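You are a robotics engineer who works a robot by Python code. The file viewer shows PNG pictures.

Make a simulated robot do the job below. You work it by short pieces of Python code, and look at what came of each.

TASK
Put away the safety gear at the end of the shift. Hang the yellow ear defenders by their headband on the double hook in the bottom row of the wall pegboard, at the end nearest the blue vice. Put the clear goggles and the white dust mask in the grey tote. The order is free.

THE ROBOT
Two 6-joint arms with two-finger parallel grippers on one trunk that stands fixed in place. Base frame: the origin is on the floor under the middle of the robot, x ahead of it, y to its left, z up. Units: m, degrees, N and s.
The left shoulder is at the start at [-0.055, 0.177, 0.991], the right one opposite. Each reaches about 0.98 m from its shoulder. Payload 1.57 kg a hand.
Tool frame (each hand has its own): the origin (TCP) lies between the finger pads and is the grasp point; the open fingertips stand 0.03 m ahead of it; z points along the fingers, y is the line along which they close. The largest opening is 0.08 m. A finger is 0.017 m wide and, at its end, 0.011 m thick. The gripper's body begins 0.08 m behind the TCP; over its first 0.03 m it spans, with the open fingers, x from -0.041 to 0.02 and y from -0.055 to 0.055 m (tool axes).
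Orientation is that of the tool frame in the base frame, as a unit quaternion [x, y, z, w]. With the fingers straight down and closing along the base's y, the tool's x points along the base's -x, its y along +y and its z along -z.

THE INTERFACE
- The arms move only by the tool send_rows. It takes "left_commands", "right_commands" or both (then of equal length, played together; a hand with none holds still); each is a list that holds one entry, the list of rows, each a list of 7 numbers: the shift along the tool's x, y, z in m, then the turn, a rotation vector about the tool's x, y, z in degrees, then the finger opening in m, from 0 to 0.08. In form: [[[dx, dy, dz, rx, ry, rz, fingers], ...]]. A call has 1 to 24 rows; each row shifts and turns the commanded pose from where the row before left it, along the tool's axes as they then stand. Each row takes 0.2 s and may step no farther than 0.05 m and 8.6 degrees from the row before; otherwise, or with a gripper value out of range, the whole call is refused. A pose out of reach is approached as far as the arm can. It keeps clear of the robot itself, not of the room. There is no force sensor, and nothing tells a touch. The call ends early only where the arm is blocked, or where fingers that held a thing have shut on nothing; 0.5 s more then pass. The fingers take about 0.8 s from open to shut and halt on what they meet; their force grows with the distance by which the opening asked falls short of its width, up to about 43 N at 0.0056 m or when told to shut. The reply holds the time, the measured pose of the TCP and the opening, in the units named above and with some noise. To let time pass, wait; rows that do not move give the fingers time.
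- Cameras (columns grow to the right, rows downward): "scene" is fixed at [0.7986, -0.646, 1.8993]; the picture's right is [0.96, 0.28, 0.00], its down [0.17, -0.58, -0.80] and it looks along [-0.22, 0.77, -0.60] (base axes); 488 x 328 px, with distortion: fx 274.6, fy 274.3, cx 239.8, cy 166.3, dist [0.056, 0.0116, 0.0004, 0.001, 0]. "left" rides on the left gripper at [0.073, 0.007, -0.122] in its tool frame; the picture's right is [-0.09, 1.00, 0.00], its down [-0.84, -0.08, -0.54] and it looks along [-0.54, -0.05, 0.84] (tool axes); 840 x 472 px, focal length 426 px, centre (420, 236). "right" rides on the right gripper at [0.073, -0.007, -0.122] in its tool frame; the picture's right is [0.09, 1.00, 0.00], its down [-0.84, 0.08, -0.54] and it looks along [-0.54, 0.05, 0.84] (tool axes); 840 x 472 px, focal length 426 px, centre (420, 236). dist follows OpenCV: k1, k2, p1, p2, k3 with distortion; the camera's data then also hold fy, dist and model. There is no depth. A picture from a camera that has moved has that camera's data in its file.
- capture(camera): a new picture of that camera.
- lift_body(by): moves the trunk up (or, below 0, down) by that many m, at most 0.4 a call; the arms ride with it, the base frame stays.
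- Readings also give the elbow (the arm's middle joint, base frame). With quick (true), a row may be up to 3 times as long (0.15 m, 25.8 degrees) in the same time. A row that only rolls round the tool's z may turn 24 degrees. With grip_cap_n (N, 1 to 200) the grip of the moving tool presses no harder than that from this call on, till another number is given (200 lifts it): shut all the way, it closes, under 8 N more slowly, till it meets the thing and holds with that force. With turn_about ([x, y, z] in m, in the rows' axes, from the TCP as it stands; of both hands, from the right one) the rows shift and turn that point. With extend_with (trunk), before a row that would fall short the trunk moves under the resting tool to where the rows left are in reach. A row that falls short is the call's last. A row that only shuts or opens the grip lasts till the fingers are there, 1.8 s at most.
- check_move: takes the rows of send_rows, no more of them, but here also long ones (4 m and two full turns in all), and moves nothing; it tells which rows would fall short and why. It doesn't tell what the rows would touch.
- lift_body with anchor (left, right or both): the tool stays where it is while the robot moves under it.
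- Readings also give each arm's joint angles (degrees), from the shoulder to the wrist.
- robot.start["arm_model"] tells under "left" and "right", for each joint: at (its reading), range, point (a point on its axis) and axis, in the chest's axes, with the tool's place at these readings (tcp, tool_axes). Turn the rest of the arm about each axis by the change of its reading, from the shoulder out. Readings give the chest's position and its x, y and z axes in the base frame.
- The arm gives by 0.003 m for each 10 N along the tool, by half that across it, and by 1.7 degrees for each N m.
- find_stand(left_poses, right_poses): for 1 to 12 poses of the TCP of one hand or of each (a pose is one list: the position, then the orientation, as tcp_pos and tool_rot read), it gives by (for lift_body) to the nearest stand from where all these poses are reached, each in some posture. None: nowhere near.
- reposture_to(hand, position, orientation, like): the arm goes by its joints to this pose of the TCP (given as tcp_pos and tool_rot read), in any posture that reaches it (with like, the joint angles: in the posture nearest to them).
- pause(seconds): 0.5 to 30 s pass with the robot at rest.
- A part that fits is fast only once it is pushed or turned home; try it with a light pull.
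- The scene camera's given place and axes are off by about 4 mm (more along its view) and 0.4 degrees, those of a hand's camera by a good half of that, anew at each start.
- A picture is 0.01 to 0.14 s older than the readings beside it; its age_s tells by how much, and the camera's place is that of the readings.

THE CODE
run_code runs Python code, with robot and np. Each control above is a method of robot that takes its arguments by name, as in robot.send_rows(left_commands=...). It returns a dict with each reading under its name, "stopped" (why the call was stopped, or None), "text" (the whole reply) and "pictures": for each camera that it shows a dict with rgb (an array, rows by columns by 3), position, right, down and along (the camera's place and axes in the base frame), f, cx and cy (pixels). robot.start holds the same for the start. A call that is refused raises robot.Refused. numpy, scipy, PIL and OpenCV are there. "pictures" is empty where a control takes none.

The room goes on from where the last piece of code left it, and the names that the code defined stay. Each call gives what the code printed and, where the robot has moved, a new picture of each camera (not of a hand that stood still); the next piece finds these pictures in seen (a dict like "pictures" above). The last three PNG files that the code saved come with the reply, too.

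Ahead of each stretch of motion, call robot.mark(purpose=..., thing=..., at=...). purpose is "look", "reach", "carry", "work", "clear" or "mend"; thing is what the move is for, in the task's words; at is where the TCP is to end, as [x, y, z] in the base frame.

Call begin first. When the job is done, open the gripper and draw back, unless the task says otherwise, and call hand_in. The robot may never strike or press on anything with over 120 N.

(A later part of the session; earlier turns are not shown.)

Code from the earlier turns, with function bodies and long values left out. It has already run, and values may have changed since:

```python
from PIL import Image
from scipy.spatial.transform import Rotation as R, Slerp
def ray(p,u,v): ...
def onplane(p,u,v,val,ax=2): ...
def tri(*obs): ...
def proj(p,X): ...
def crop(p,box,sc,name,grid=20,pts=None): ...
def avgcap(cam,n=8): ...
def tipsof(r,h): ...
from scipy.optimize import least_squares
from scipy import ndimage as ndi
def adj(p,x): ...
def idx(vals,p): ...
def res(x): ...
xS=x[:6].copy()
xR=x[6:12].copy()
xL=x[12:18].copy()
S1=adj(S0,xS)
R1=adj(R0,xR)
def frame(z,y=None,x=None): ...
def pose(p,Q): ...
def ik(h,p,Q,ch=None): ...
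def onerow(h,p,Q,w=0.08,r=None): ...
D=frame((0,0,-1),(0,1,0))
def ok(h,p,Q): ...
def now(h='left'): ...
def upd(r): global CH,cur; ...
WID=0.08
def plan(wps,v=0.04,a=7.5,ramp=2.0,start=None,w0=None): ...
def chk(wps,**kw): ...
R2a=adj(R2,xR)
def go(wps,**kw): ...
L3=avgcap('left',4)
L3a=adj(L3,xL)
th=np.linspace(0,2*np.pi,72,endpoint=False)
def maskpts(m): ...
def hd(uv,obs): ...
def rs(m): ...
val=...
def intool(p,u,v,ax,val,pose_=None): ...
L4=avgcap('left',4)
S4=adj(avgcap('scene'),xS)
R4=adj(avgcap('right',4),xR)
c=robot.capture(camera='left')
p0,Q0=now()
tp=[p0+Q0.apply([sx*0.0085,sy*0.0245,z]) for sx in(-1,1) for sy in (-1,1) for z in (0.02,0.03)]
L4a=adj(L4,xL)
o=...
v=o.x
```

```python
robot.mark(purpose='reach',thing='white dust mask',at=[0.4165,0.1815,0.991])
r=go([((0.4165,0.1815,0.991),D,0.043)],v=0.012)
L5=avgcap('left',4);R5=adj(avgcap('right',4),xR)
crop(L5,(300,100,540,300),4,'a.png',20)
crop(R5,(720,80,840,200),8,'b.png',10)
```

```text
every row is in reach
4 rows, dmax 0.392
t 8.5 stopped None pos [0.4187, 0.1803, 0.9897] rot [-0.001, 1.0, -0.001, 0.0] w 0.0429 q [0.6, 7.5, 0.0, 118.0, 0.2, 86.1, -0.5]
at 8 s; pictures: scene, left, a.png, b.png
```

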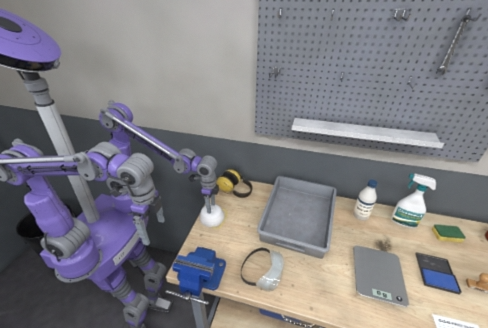

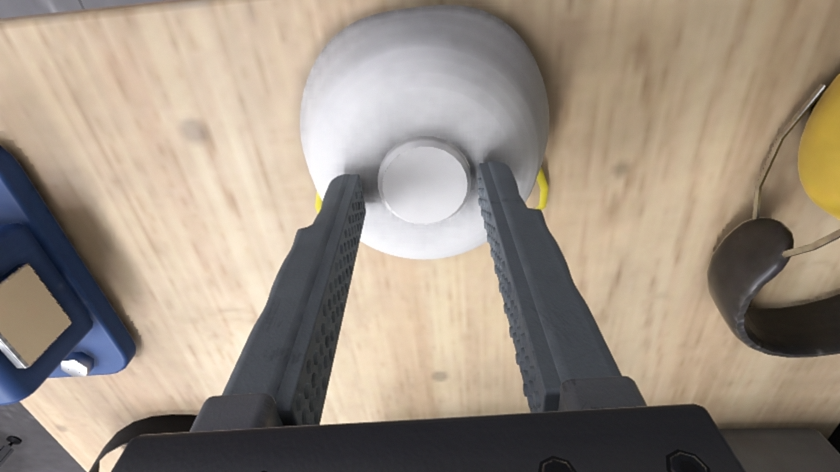

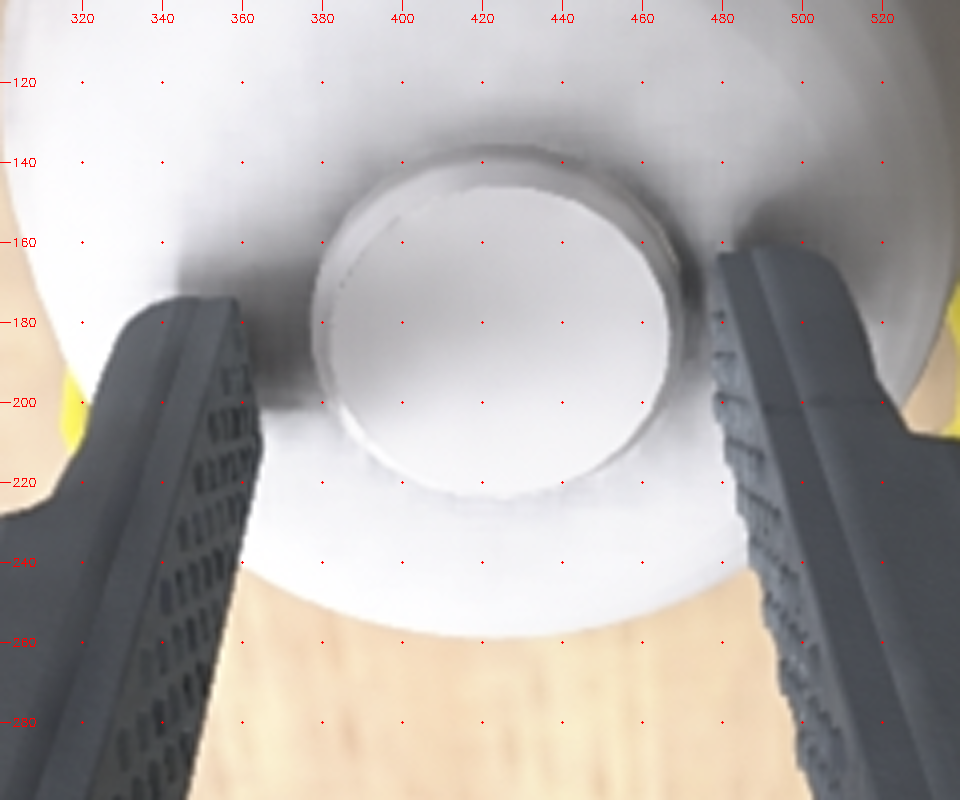

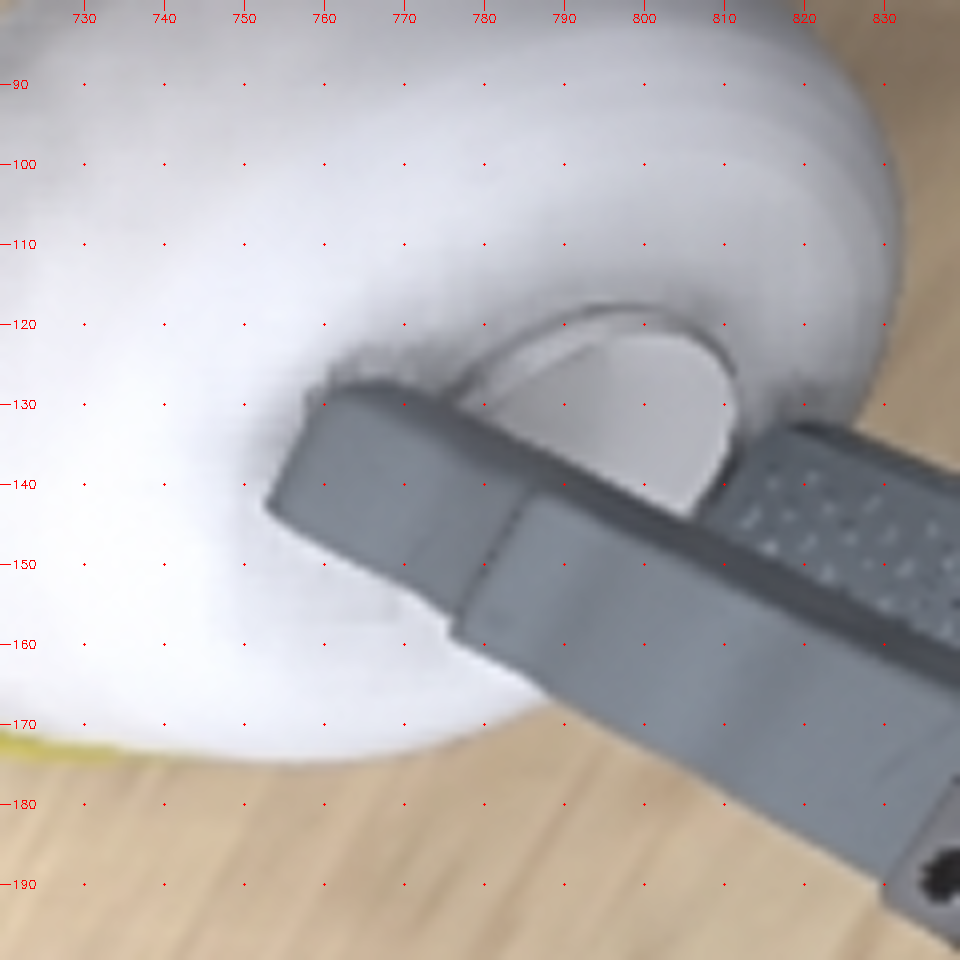

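```python
def grip(w,cap=None):
    global WID
    kw={} if cap is None else dict(grip_cap_n=cap)
    r=robot.send_rows(left_commands=[[[0,0,0,0,0,0,w]]],**kw);upd(r);WID=w;return r
r=grip(0.0,15);print(r['text'])
if r['left_width']>0.025:
    p0,Q0=now()
    robot.mark(purpose='carry',thing='white dust mask',at=[0.745,0.385,1.01])
    r=go([(p0+[0.005,0.003,0.05],Q0,0.0)],v=0.018)
    crop(avgcap('right',2),(620,30,840,250),4,'b.png',0)
```

```text
t 10.2 stopped None pos [0.4188, 0.18, 0.9901] rot [-0.001, 1.0, 0.001, -0.001] w 0.0306 q [0.4, 7.6, 0.0, 117.9, -0.1, 86.2, -0.3]
t: 10.2
left_tcp_pos: [0.4188, 0.18, 0.9901]
left_tool_rot: [-0.001, 1.0, 0.001, -0.001]
left_width: 0.0306
left_joint angles: [0.4, 7.6, 0.0, 117.9, -0.1, 86.2, -0.3]
left_elbow: [0.0501, 0.1746, 1.3851]
right_tcp_pos: [0.3802, -0.1763, 1.235]
right_tool_rot: [0.0, 1.0, 0.0, 0.002]
right_width: 0.0799
right_joint angles: [0.1, -5.7, 0.0, 73.2, 0.0, 86.0, 0.0]
right_elbow: [-0.0273, -0.1733, 1.3916]
left joints allow a turn about the tool's z of: [170.0, -170.0]
trunk travel left (down, up): [-0.327, 0.0]
chest position: [-0.048, 0.0001, 1.0495]
chest axes: [[0.9977, 0.0, -0.0679], [0.0, 1.0, 0.0], [0.0679, 0.0, 0.9977]]
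every row is in reach
4 rows, dmax 0.407
t 11.5 stopped None pos [0.4231, 0.1843, 1.0397] rot [-0.001, 1.0, 0.001, -0.001] w 0.0245 q [1.0, 4.2, 0.0, 108.4, 0.0, 86.2, -0.9]
at 11 s; pictures: scene, left, b.png
```

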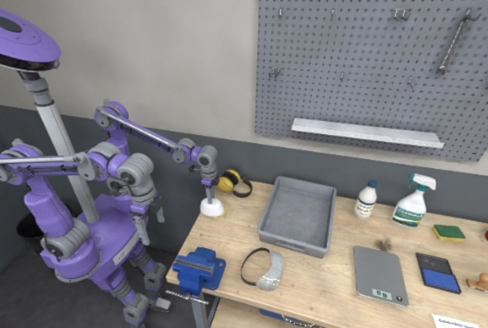

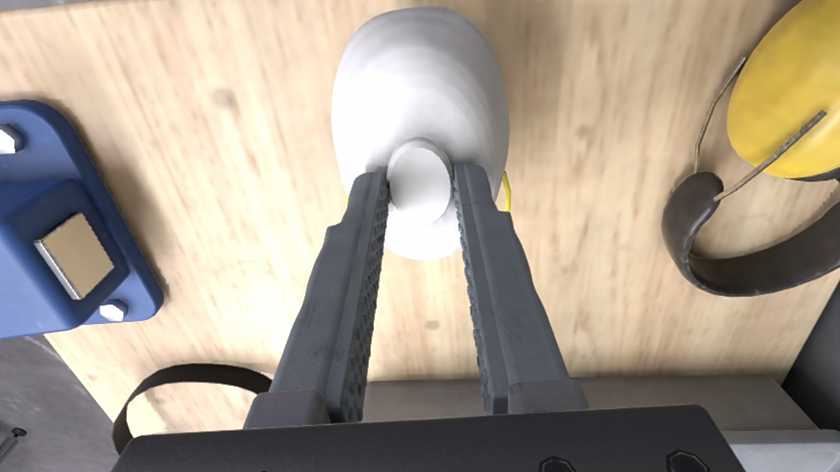

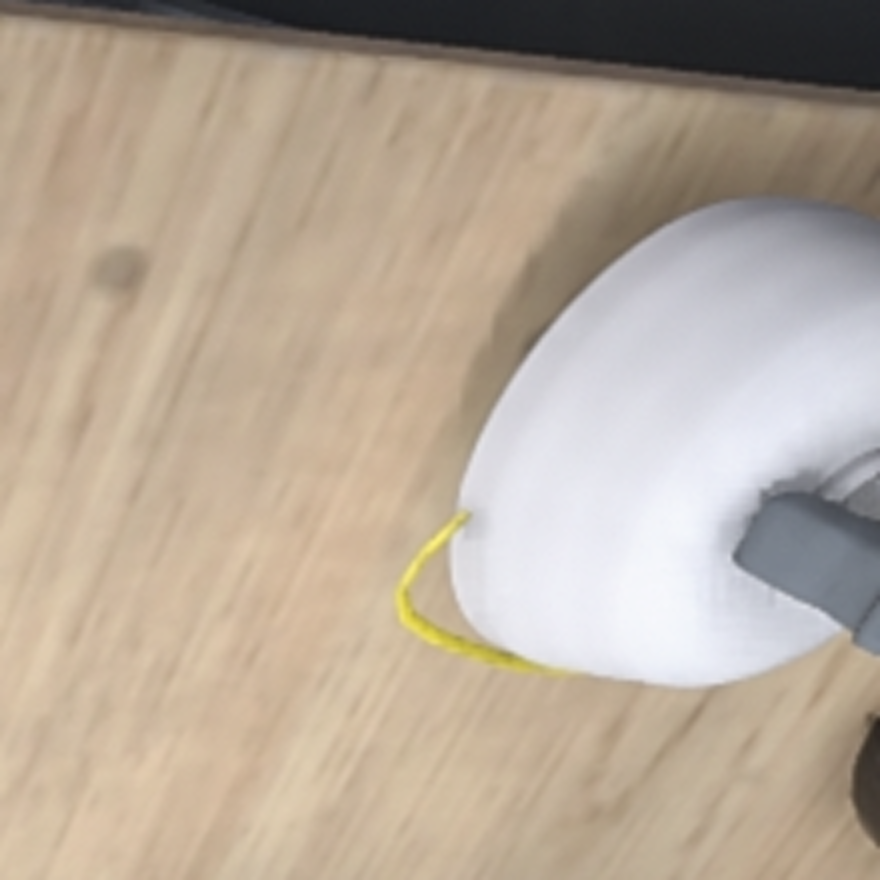

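```python
def ori(yaw,tilt,flip=False):
    return R.from_euler('z',yaw,degrees=True)*R.from_euler('y',-tilt,degrees=True)*D*R.from_euler('z',180 if flip else 0,degrees=True)
print('rim corner',tri((S1,258,231),(L3a,290,414)))
Qm=ori(10,18);pm=np.array([0.768,0.378,0.930])-0.084*Qm.apply([0,0,1]);print(pm)
robot.mark(purpose='carry',thing='white dust mask',at=pm.tolist())
r=go([((0.53,0.245,1.105),ori(3,7),0.0),((0.68,0.345,1.115),ori(9,20),0.0),((0.735,0.372,1.075),ori(10,22),0.0,0.03),(pm,Qm,0.0,0.018)])
crop(avgcap('scene'),(230,130,350,260),8,'a.png',0)
```

```text
rim corner (array([0.6609, 0.0981, 0.9775]), [0.0001, 0.0001])
[0.7424 0.3735 1.0099]
every row is in reach
16 rows, dmax 0.644
t 12.9 stopped stopped in row 5 (left hand): the held thing left the tool; the commanded pose is now the measured one pos [0.5169, 0.2342, 1.1028] rot [-0.02, 0.998, -0.001, 0.056] w 0.006 q [6.7, 13.2, 0.0, 94.9, 1.2, 79.8, -4.4]
t: 12.9
left_tcp_pos: [0.5169, 0.2342, 1.1028]
left_tool_rot: [-0.02, 0.998, -0.001, 0.056]
left_width: 0.006
left_joint angles: [6.7, 13.2, 0.0, 94.9, 1.2, 79.8, -4.4]
left_elbow: [0.0805, 0.1877, 1.3751]
right_tcp_pos: [0.3797, -0.1766, 1.235]
right_tool_rot: [0.0, 1.0, 0.0, 0.002]
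right_width: 0.0799
right_joint angles: [0.1, -5.7, 0.0, 73.2, 0.0, 86.0, 0.0]
right_elbow: [-0.0273, -0.1733, 1.3916]
left joints allow a turn about the tool's z of: [160.0, -170.0]
trunk travel left (down, up): [-0.327, 0.0]
chest position: [-0.0484, -0.0001, 1.0495]
chest axes: [[0.9977, 0.0, -0.0677], [0.0, 1.0, 0.0003], [0.0677, -0.0003, 0.9977]]
stopped in row 5 (left hand): the held thing left the tool; the commanded pose is now the measured one
at 13 s; pictures: scene, left, a.png
```

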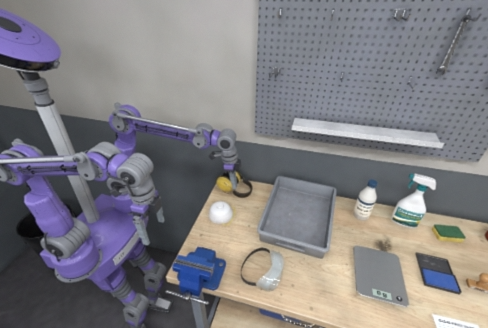

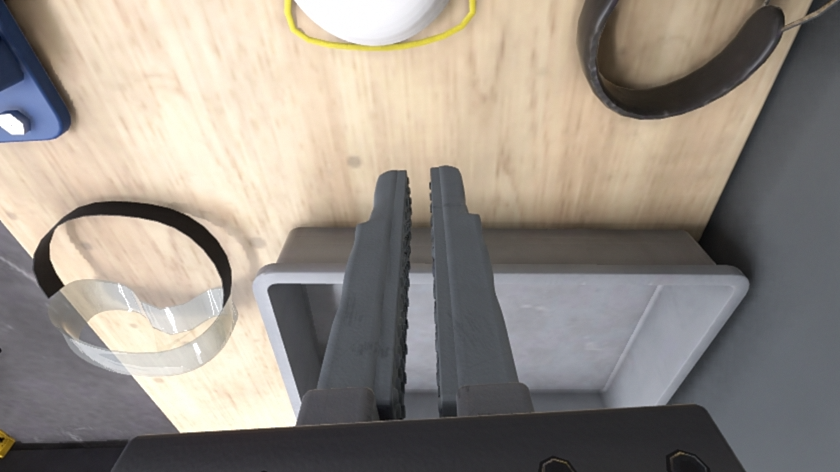

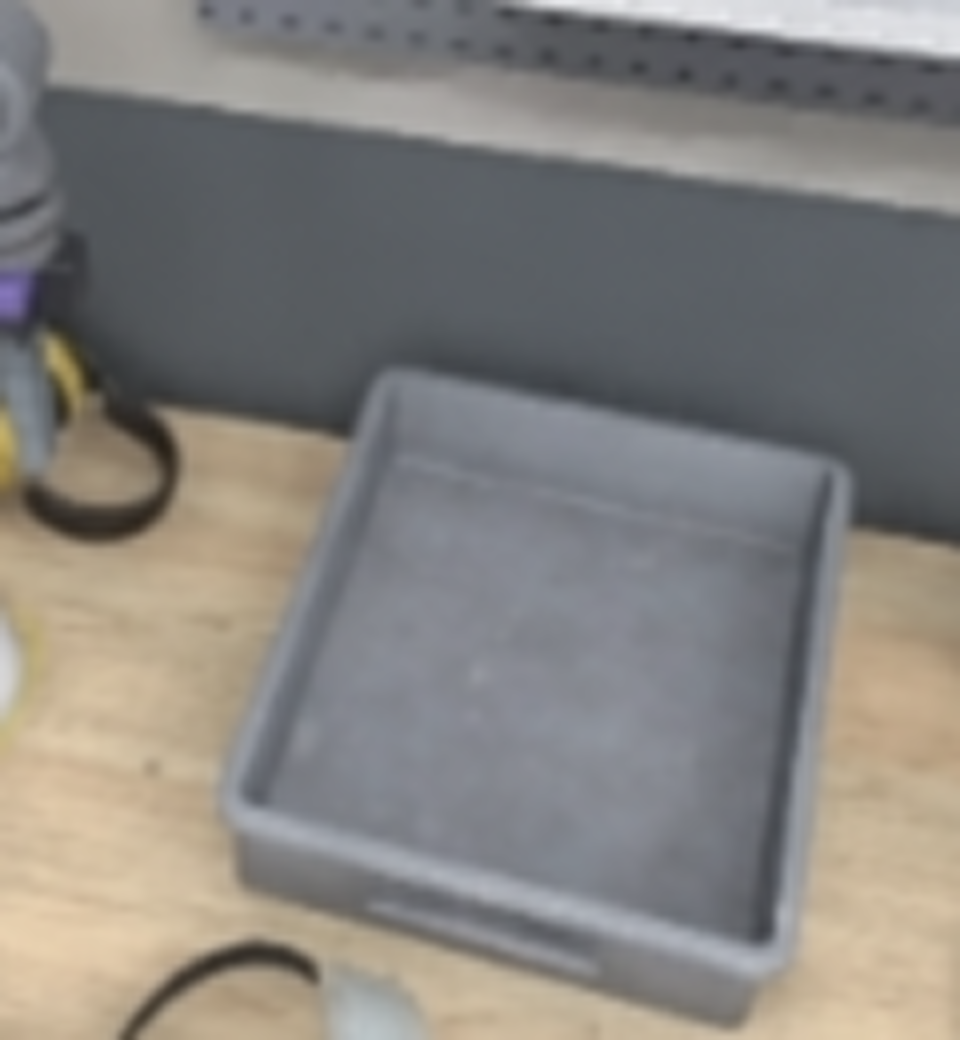

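```python
L6=avgcap('left',4);R6=adj(avgcap('right',4),xR);S6=adj(avgcap('scene'),xS);L6a=adj(L6,xL)
crop(R6,(660,70,840,220),6,'a.png',10)
crop(S6,(200,190,245,235),18,'b.png',5)
crop(L6,(10,150,480,400),3,'c.png',20)
```

```text
at 13 s; pictures: a.png, b.png, c.png
```

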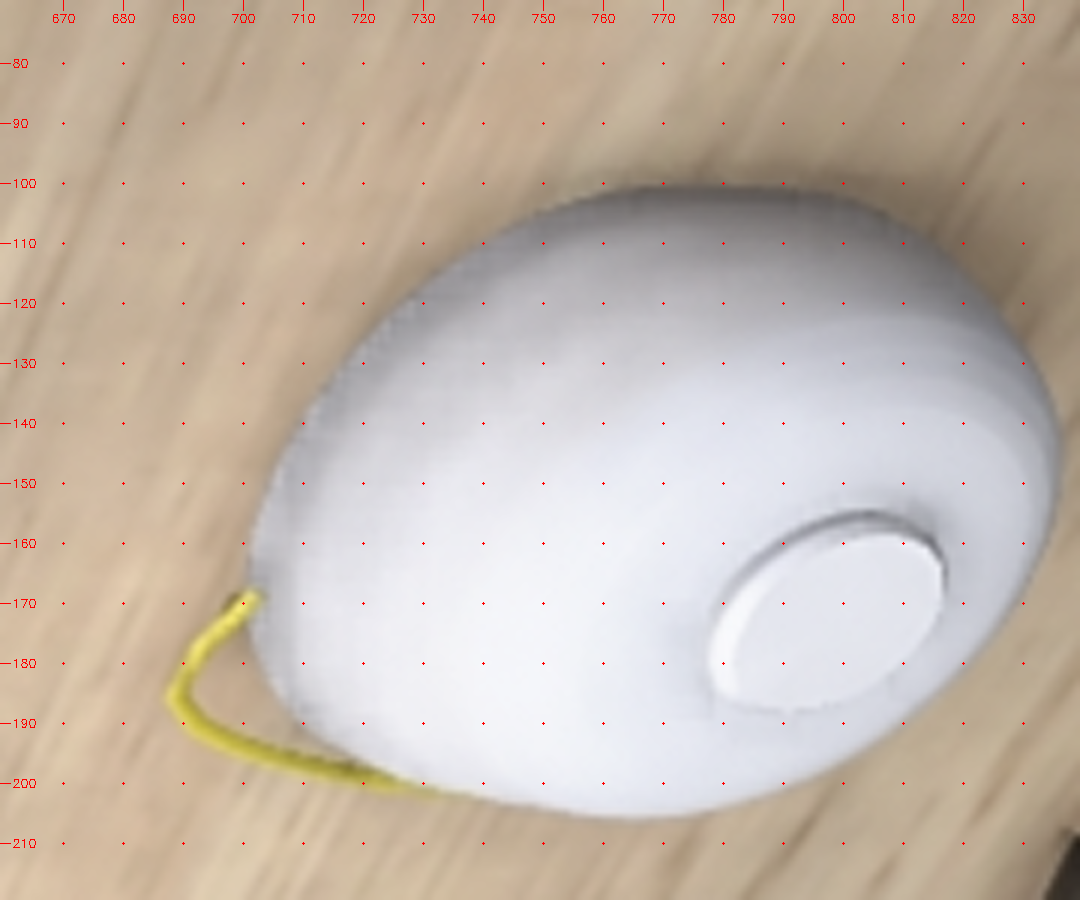

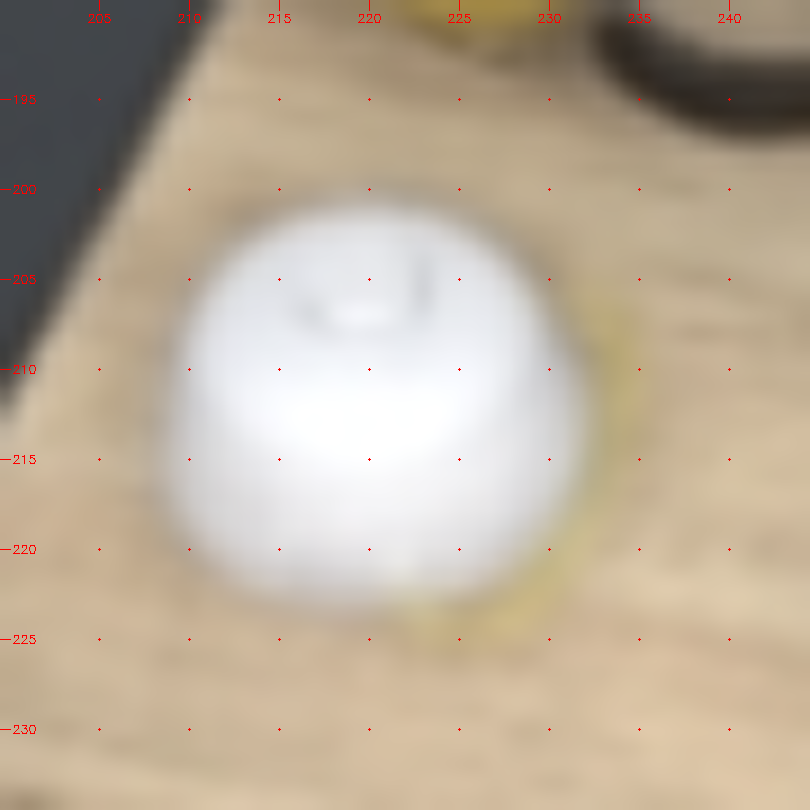

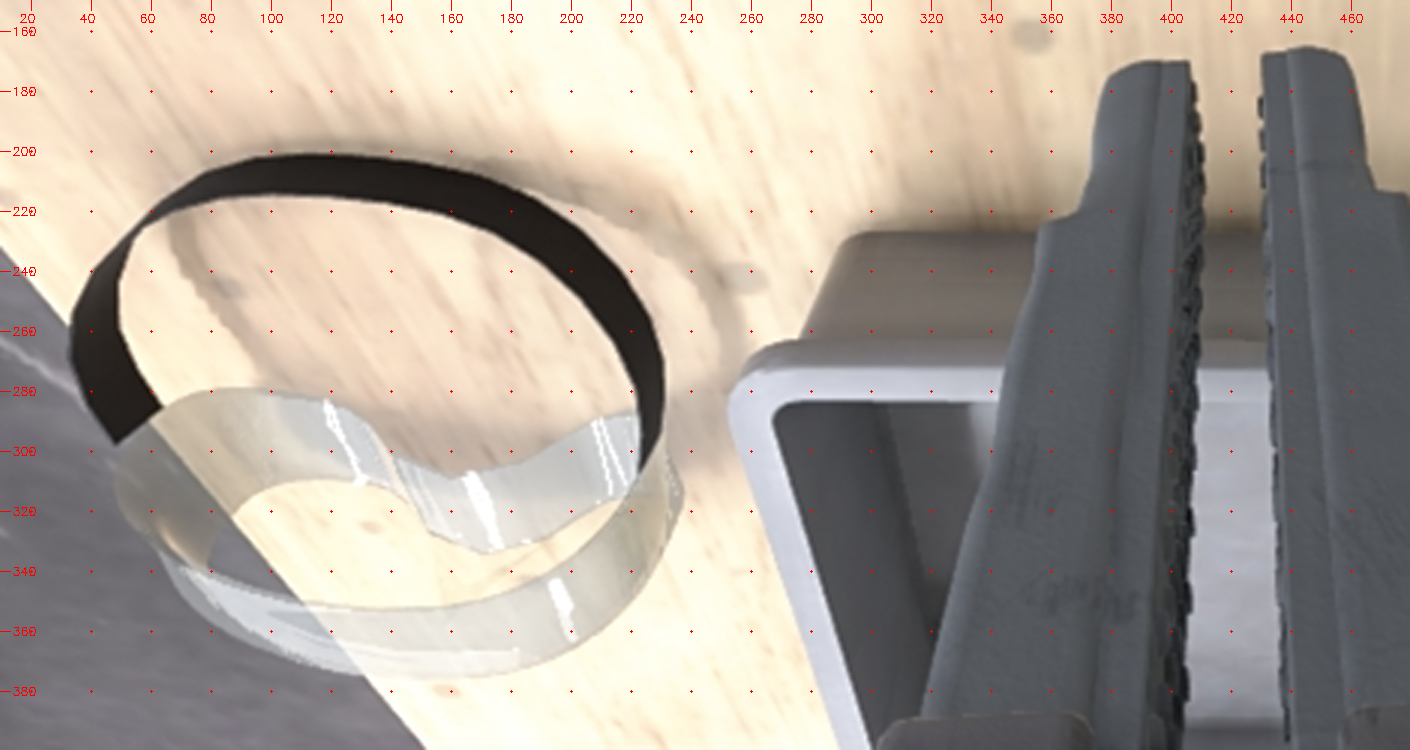

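```python
print(tri((R6,799.5,173),(S6,219.6,205)),onplane(R6,799.5,173,0.968),onplane(S6,219.6,205,0.968))
im=L5['rgb'][0:270,290:560].astype(float).mean(2)
e=ndi.gaussian_gradient_magnitude(im,0.8)
Image.fromarray(np.clip(e*90,0,255).astype(np.uint8)).resize((1080,1080),Image.BICUBIC).save('a.png')
im=R6['rgb'][90:215,685:840].astype(float).mean(2)
e=ndi.gaussian_gradient_magnitude(im,0.7)
Image.fromarray(np.clip(e*70,0,255).astype(np.uint8)).resize((155*7,125*7),Image.BICUBIC).save('b.png')
```

```text
(array([0.4507, 0.209 , 0.9678]), [0.0014, 0.0014]) [0.4509 0.2108 0.968 ] [0.4513 0.2069 0.968 ]
at 13 s; pictures: a.png, b.png
```

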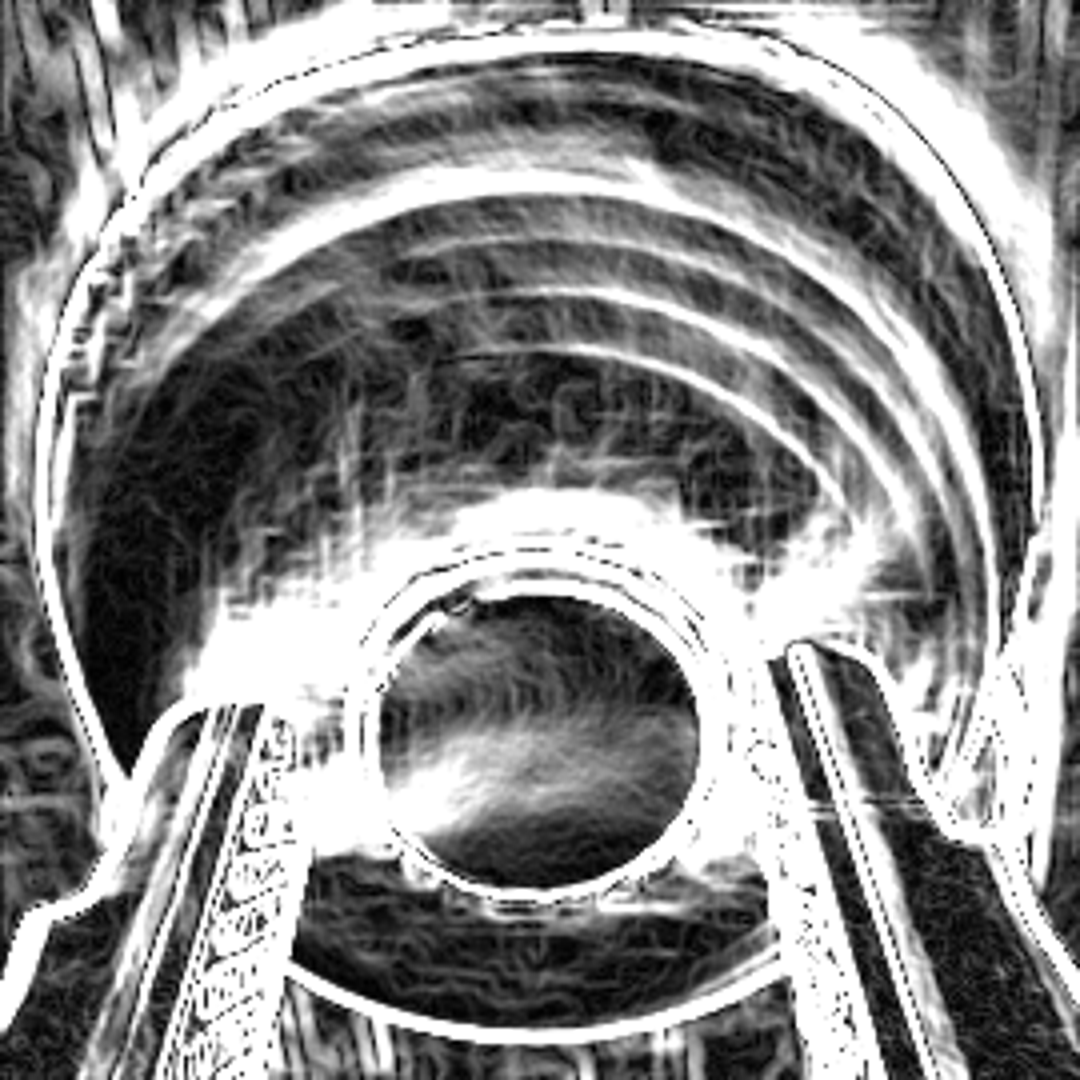

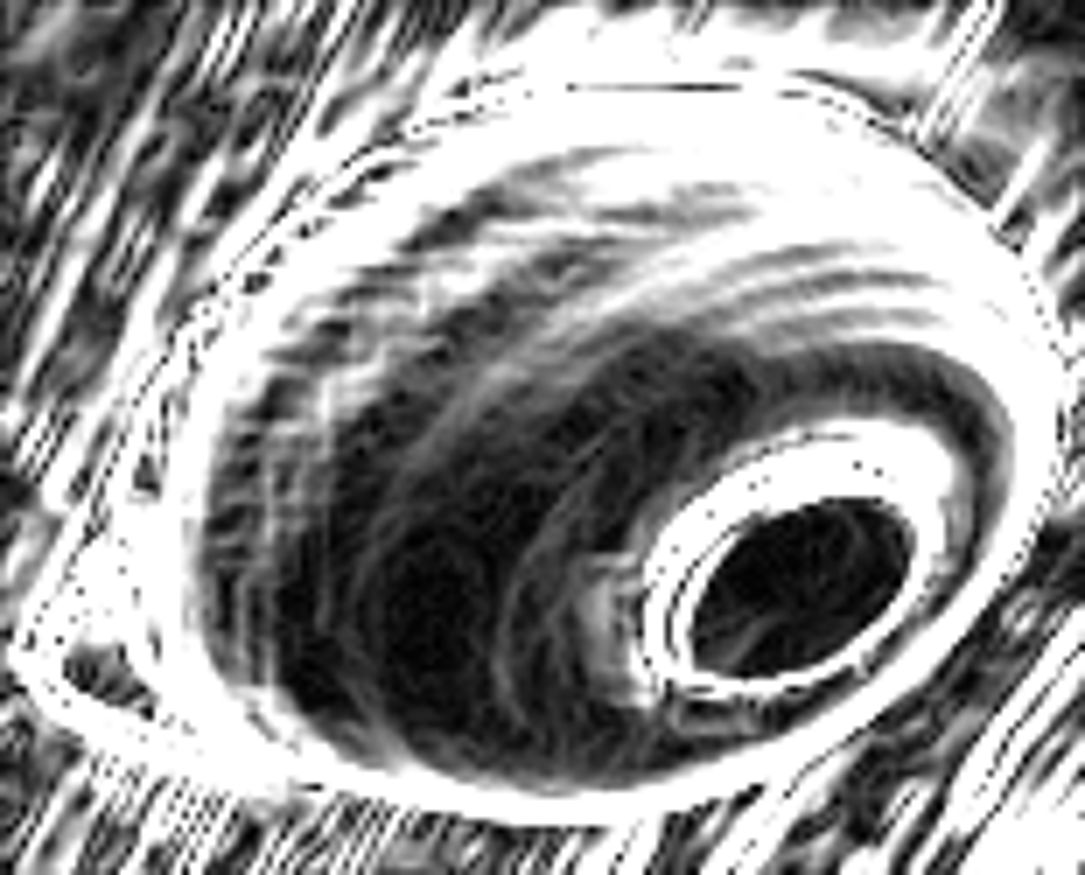

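```python
CMD=now()
def plan2(wps,**kw): return plan(wps,start=CMD,**kw)
def go(wps,cap=None,**kw):
    global WID,CMD
    rows,P,Q=plan2(wps,**kw)
    t=robot.check_move(left_commands=[rows.tolist()])['text'] if len(rows)<=24 else chk(wps,**kw)
    dm=max(ik('left',P[i],Q[i])['d'] for i in range(len(P)));print(len(rows),'rows, dmax',round(dm,3),t);assert dm<0.657 and t.startswith('every row')
    for i in range(0,len(rows),24):
        r=robot.send_rows(left_commands=[rows[i:i+24].tolist()],**({} if cap is None else dict(grip_cap_n=cap)));upd(r);WID=float(rows[i:i+24][-1,6])
        if r['stopped'] or 'out of reach' in r['text']: print(r['text']);CMD=now();return r
    CMD=(P[-1],Q[len(P)-1]);print('err',now()[0]-CMD[0],(now()[1]*CMD[1].inv()).as_rotvec(degrees=True))
    return r
WID=0.03
robot.mark(purpose='mend',thing='white dust mask',at=[0.451,0.210,0.981])
r=go([((0.457,0.212,1.025),D,0.08),((0.451,0.210,0.995),D,0.08,0.018),((0.451,0.210,0.981),D,0.08,0.006)],v=0.03)
L7=avgcap('left',2);R7=adj(avgcap('right',2),xR)
crop(R7,(660,70,840,220),6,'a.png',10)
```

```text
9 rows, dmax 0.5 every row is in reach
t 15.2 stopped None pos [0.4508, 0.2105, 0.9805] rot [0.0, 1.0, 0.001, 0.001] w 0.0803 q [4.2, 13.3, 0.0, 118.2, 0.2, 86.0, -4.2]
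err [-0.0002  0.0005 -0.0005] [ 0.1146 -0.1146  0.    ]
at 15 s; pictures: scene, left, a.png
```

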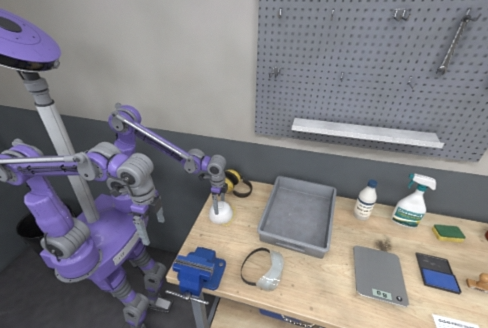

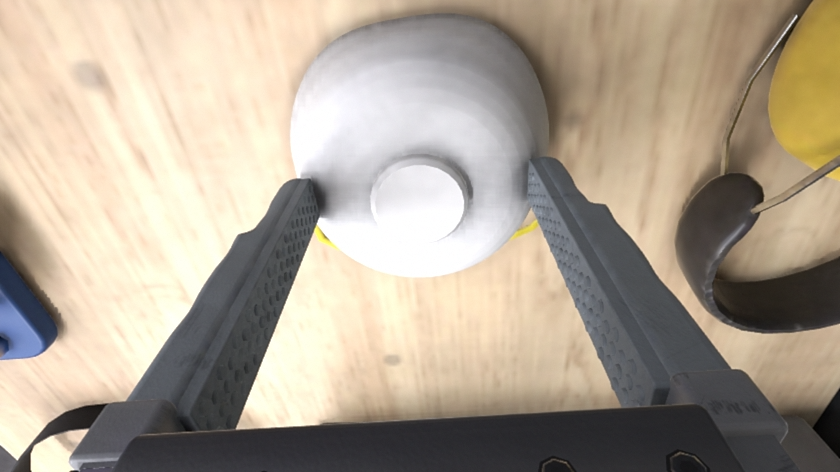

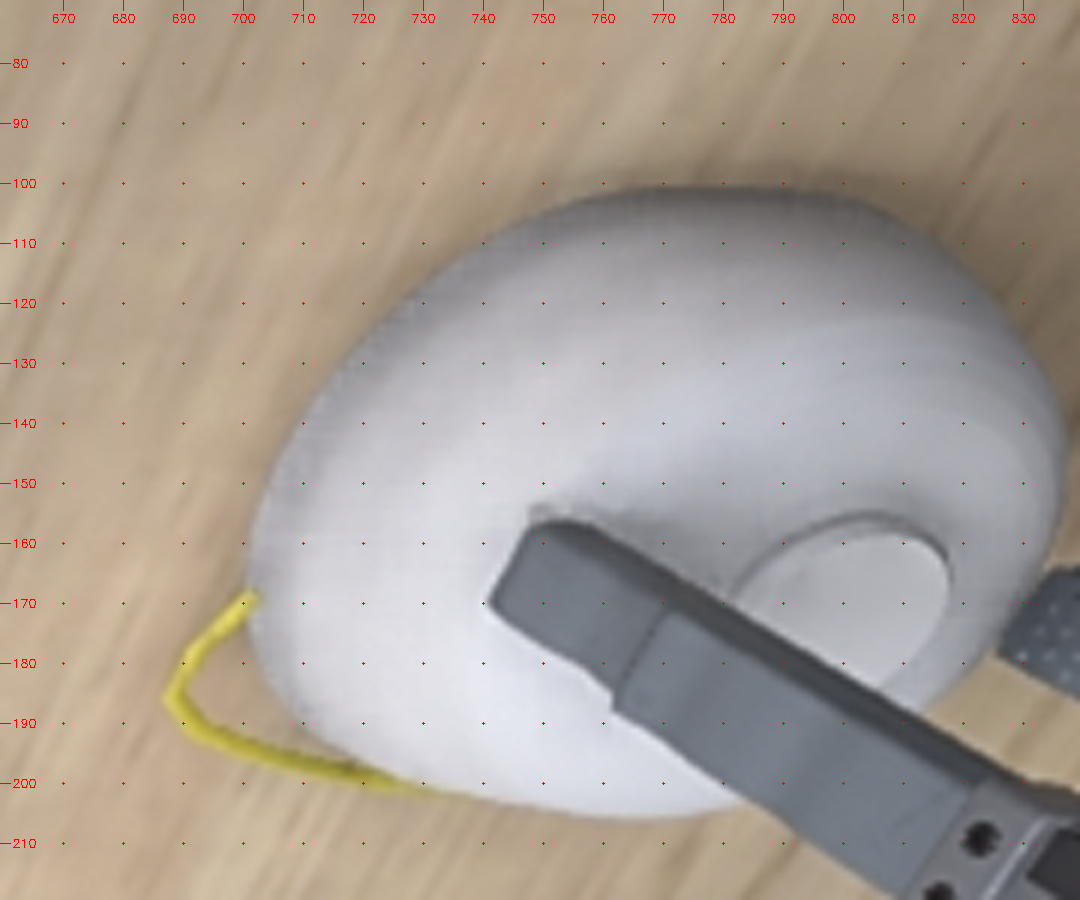

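```python
robot.mark(purpose='mend',thing='white dust mask',at=[0.451,0.210,0.974])
r=go([((0.451,0.210,0.974),D,0.08)],v=0.004)
L8=avgcap('left',2);R8=adj(avgcap('right',2),xR)
crop(R8,(660,70,840,220),6,'a.png',10)
```

```text
3 rows, dmax 0.404 every row is in reach
t 16.3 stopped None pos [0.4492, 0.21, 0.9781] rot [0.0, 1.0, 0.002, 0.001] w 0.0803 q [4.1, 13.6, 0.0, 118.9, 0.1, 85.9, -4.1]
err [-0.0018  0.      0.0041] [ 0.2292 -0.1146  0.    ]
at 16 s; pictures: scene, left, a.png
```

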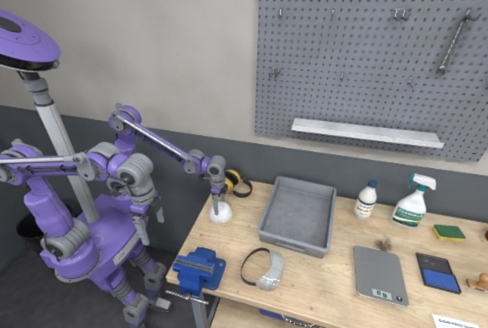

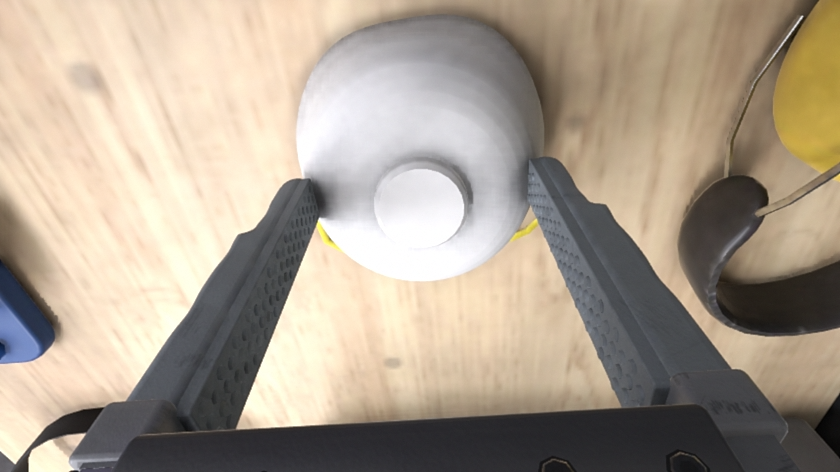

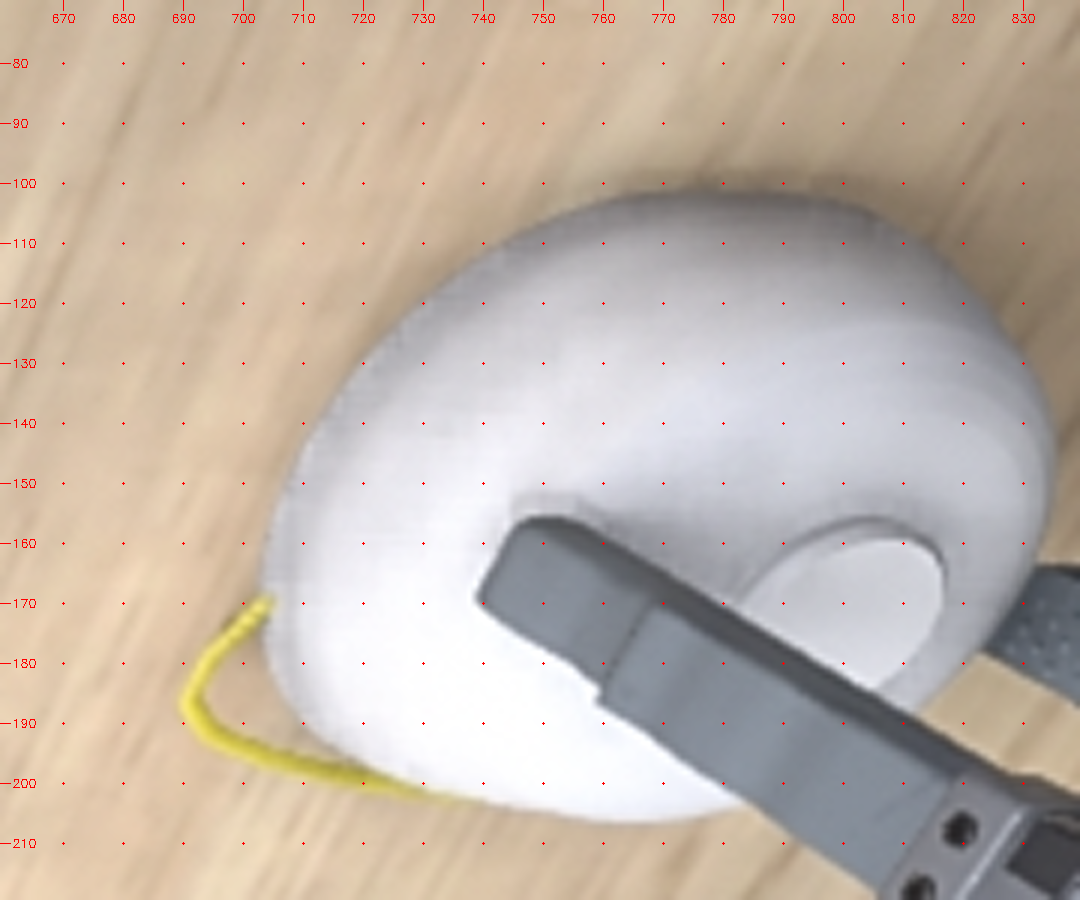

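```python
robot.mark(purpose='mend',thing='white dust mask',at=[0.451,0.210,0.962])
r=go([((0.4515,0.210,0.962),D,0.08)],v=0.003)
L9=avgcap('left',2);R9=adj(avgcap('right',2),xR)
crop(R9,(660,70,840,220),6,'a.png',10)
```

```text
6 rows, dmax 0.401 every row is in reach
t 17.9 stopped None pos [0.4495, 0.2104, 0.967] rot [0.0, 1.0, 0.001, 0.0] w 0.0803 q [4.1, 14.7, 0.0, 120.6, 0.2, 86.1, -4.2]
err [-0.002   0.0004  0.005 ] [0.1146 0.     0.    ]
at 18 s; pictures: scene, left, a.png
```

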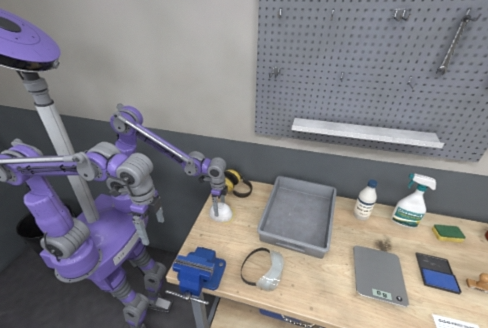

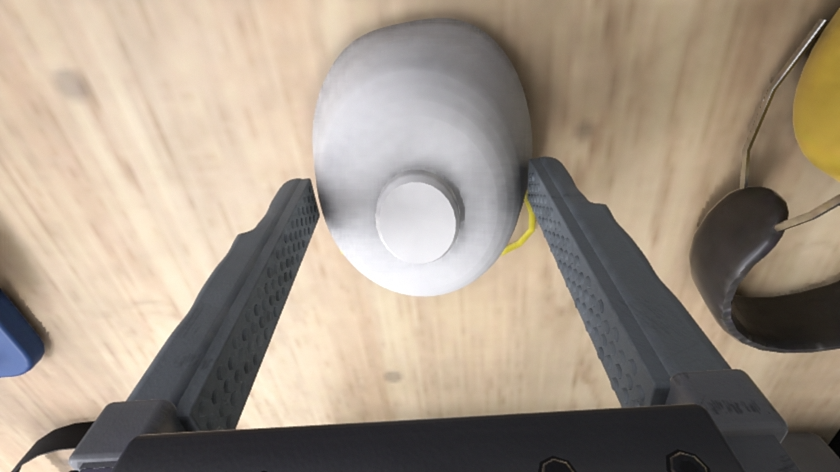

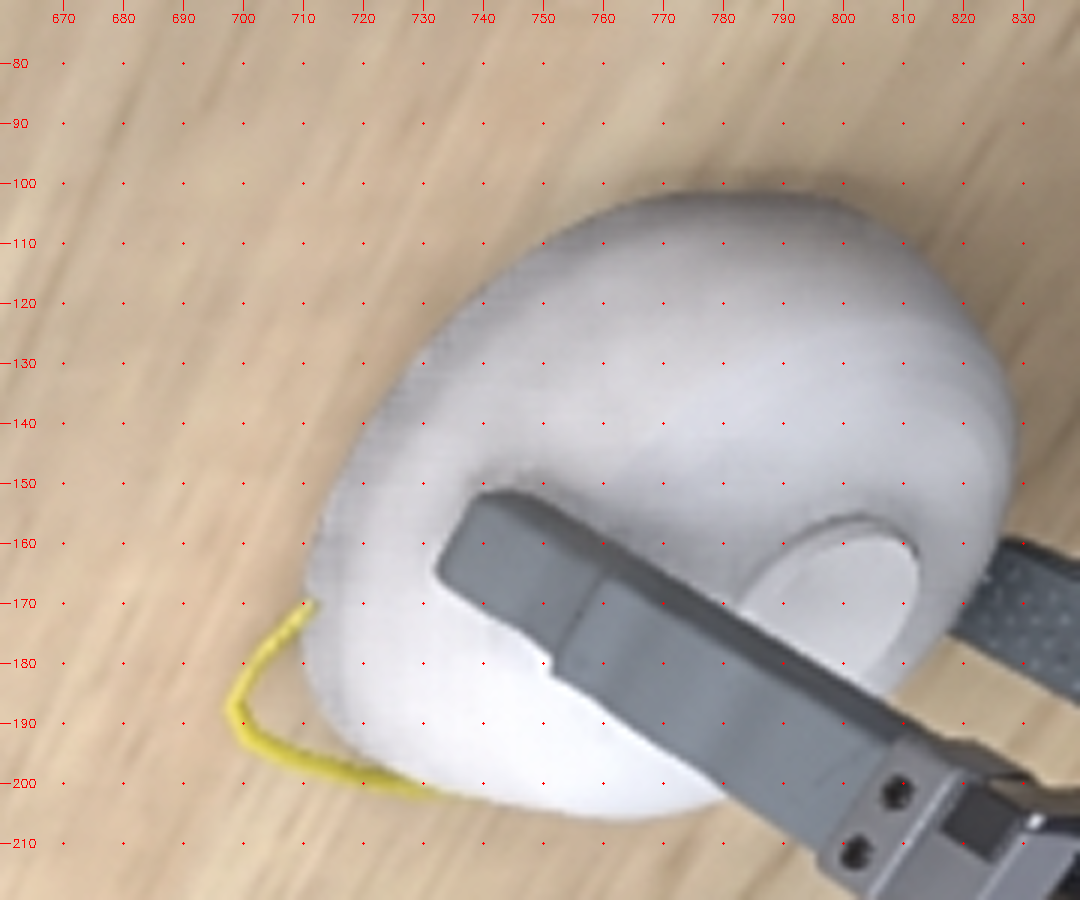

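```python
robot.mark(purpose='mend',thing='white dust mask',at=[0.451,0.210,0.949])
r=go([((0.4515,0.210,0.949),D,0.08)],v=0.004)
zg=now()[0][2];L10=avgcap('left',1);Image.fromarray(L10['rgb']).save('a.png')
r=grip(0.06,15)
robot.mark(purpose='carry',thing='white dust mask',at=[0.755,0.375,0.975])
r=go([((0.462,0.215,1.0),D,0.06)],v=0.02)
L11=avgcap('left',1);crop(avgcap('right',2),(660,70,840,260),5,'b.png',10)
```

```text
5 rows, dmax 0.398 every row is in reach
t 19.4 stopped stopped in row 5 (left hand): the arm was blocked; the commanded pose is now the measured one pos [0.4508, 0.2098, 0.9557] rot [0.0, 1.0, -0.001, 0.001] w 0.0803 q [4.2, 15.9, 0.0, 122.5, 0.4, 86.2, -4.2]
t: 19.4
left_tcp_pos: [0.4508, 0.2098, 0.9557]
left_tool_rot: [0.0, 1.0, -0.001, 0.001]
left_width: 0.0803
left_joint angles: [4.2, 15.9, 0.0, 122.5, 0.4, 86.2, -4.2]
left_elbow: [0.0986, 0.1818, 1.3682]
right_tcp_pos: [0.3815, -0.1768, 1.2349]
right_tool_rot: [0.0, 1.0, 0.0, 0.002]
right_width: 0.0799
right_joint angles: [0.1, -5.7, 0.0, 73.1, 0.0, 85.9, 0.0]
right_elbow: [-0.0273, -0.1733, 1.3916]
left joints allow a turn about the tool's z of: [160.0, -170.0]
trunk travel left (down, up): [-0.327, 0.0]
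chest position: [-0.0487, -0.0004, 1.0498]
chest axes: [[0.9977, 0.0, -0.068], [0.0, 1.0, 0.0], [0.068, 0.0, 0.9977]]
stopped in row 5 (left hand): the arm was blocked; the commanded pose is now the measured one
t 21.7 stopped None pos [0.4507, 0.2096, 0.956] rot [0.0, 1.0, -0.001, 0.001] w 0.0669 q [4.2, 15.7, 0.0, 122.6, 0.4, 86.1, -4.2]
4 rows, dmax 0.422 every row is in reach
t 23.0 stopped None pos [0.4615, 0.2149, 1.0006] rot [0.0, 1.0, -0.002, 0.001] w 0.0621 q [4.8, 13.5, 0.0, 114.0, 0.5, 86.1, -4.8]
err [-0.0005 -0.0001  0.0006] [-0.2292 -0.1146 -0.    ]
at 23 s; pictures: scene, left, a.png, b.png
```

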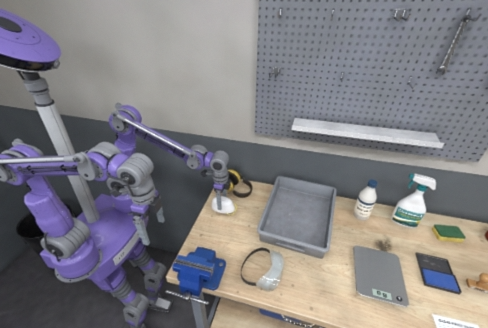

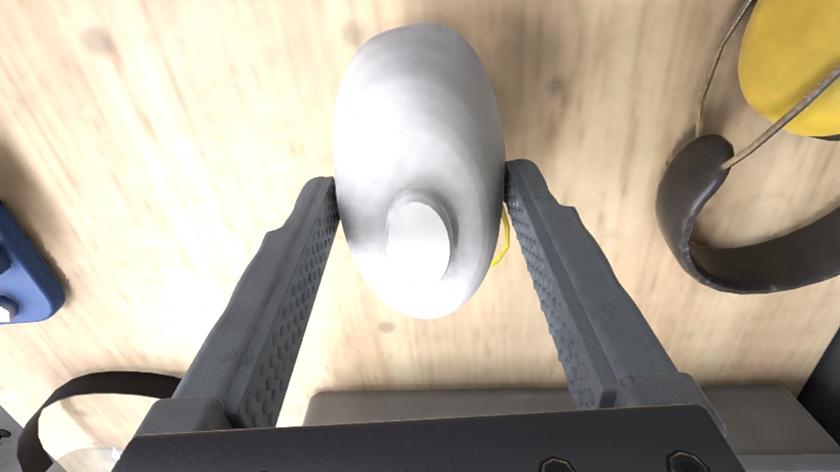

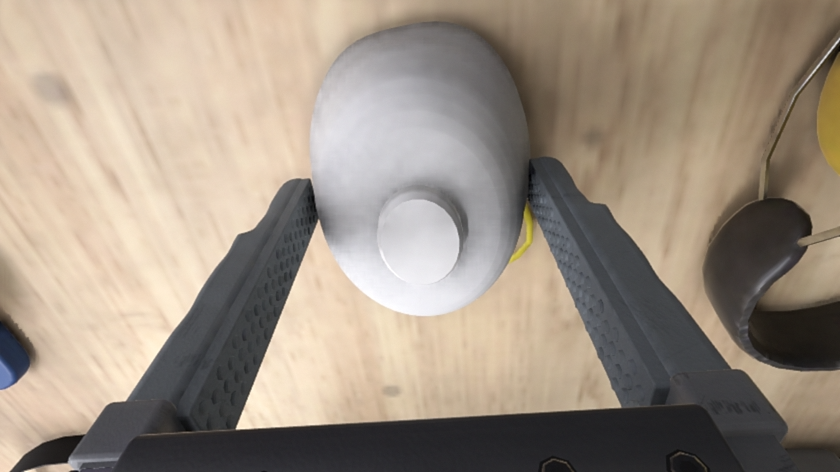

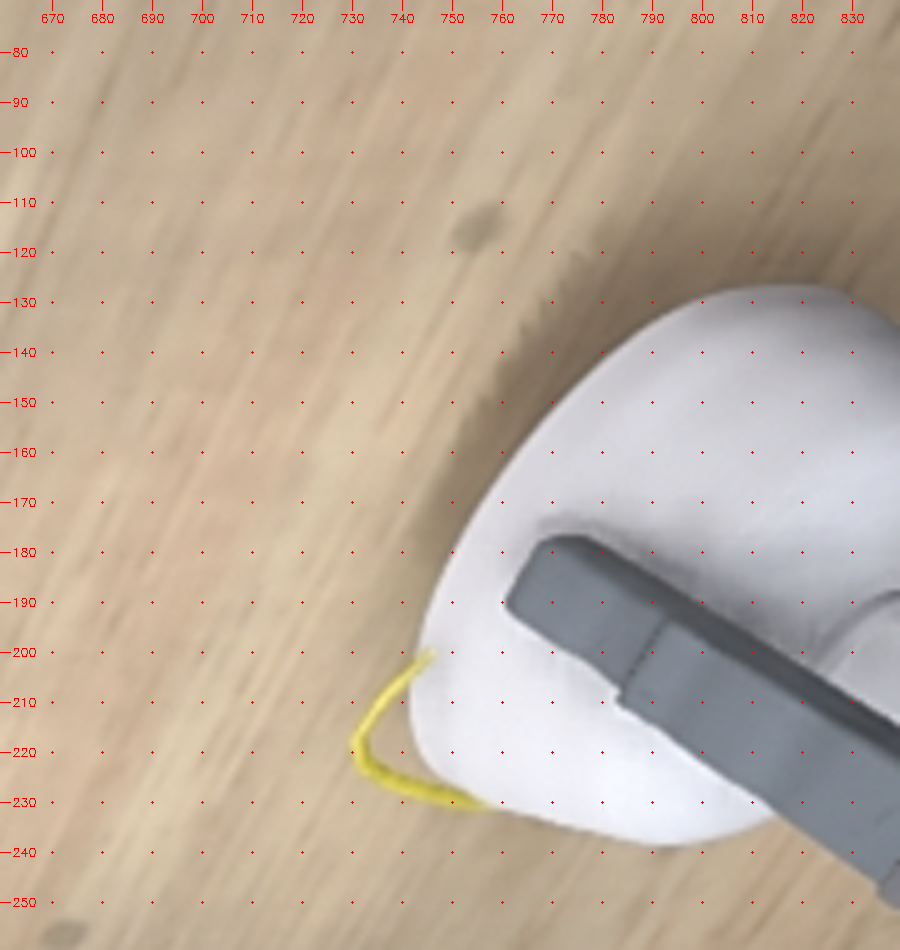

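```python
Qm=ori(10,19);zm=Qm.apply([0,0,1]);pm=np.array([0.77,0.375,0.933])-0.05*zm;print(pm)
rows,P,Q=plan2([((0.55,0.265,1.07),ori(3,7),0.06),((0.68,0.345,1.085),ori(9,19),0.06),((0.745,0.372,1.05),ori(10,22),0.06,0.03),(pm,Qm,0.06,0.02)])
rows[-1,6]=0.08
up=np.array([[0,0,-0.035,0,0,0,0.08],[0,0,-0.03,0,0,0,0.08],[0,0,-0.02,0,0,0,0.08]])
allr=np.vstack([rows,up]);t=robot.check_move(left_commands=[allr.tolist()])['text'];print(len(allr),t,max(ik('left',P[i],Q[i])['d'] for i in range(len(P))))
assert t.startswith('every')
robot.mark(purpose='carry',thing='white dust mask',at=pm.tolist())
r=robot.send_rows(left_commands=[allr.tolist()]);upd(r);WID=0.08
CMD=now() if r['stopped'] else (pm-0.085*zm,Qm)
crop(avgcap('scene'),(230,130,350,260),8,'a.png',0)
```

```text
[0.754  0.3722 0.9803]
18 every row is in reach 0.6446710109855853
t 27.2 stopped None pos [0.7268, 0.3652, 1.0601] rot [-0.086, 0.982, 0.012, 0.166] w 0.0799 q [15.0, 51.4, 0.0, 80.8, 3.0, 67.3, -5.5]
at 27 s; pictures: scene, left, a.png
```

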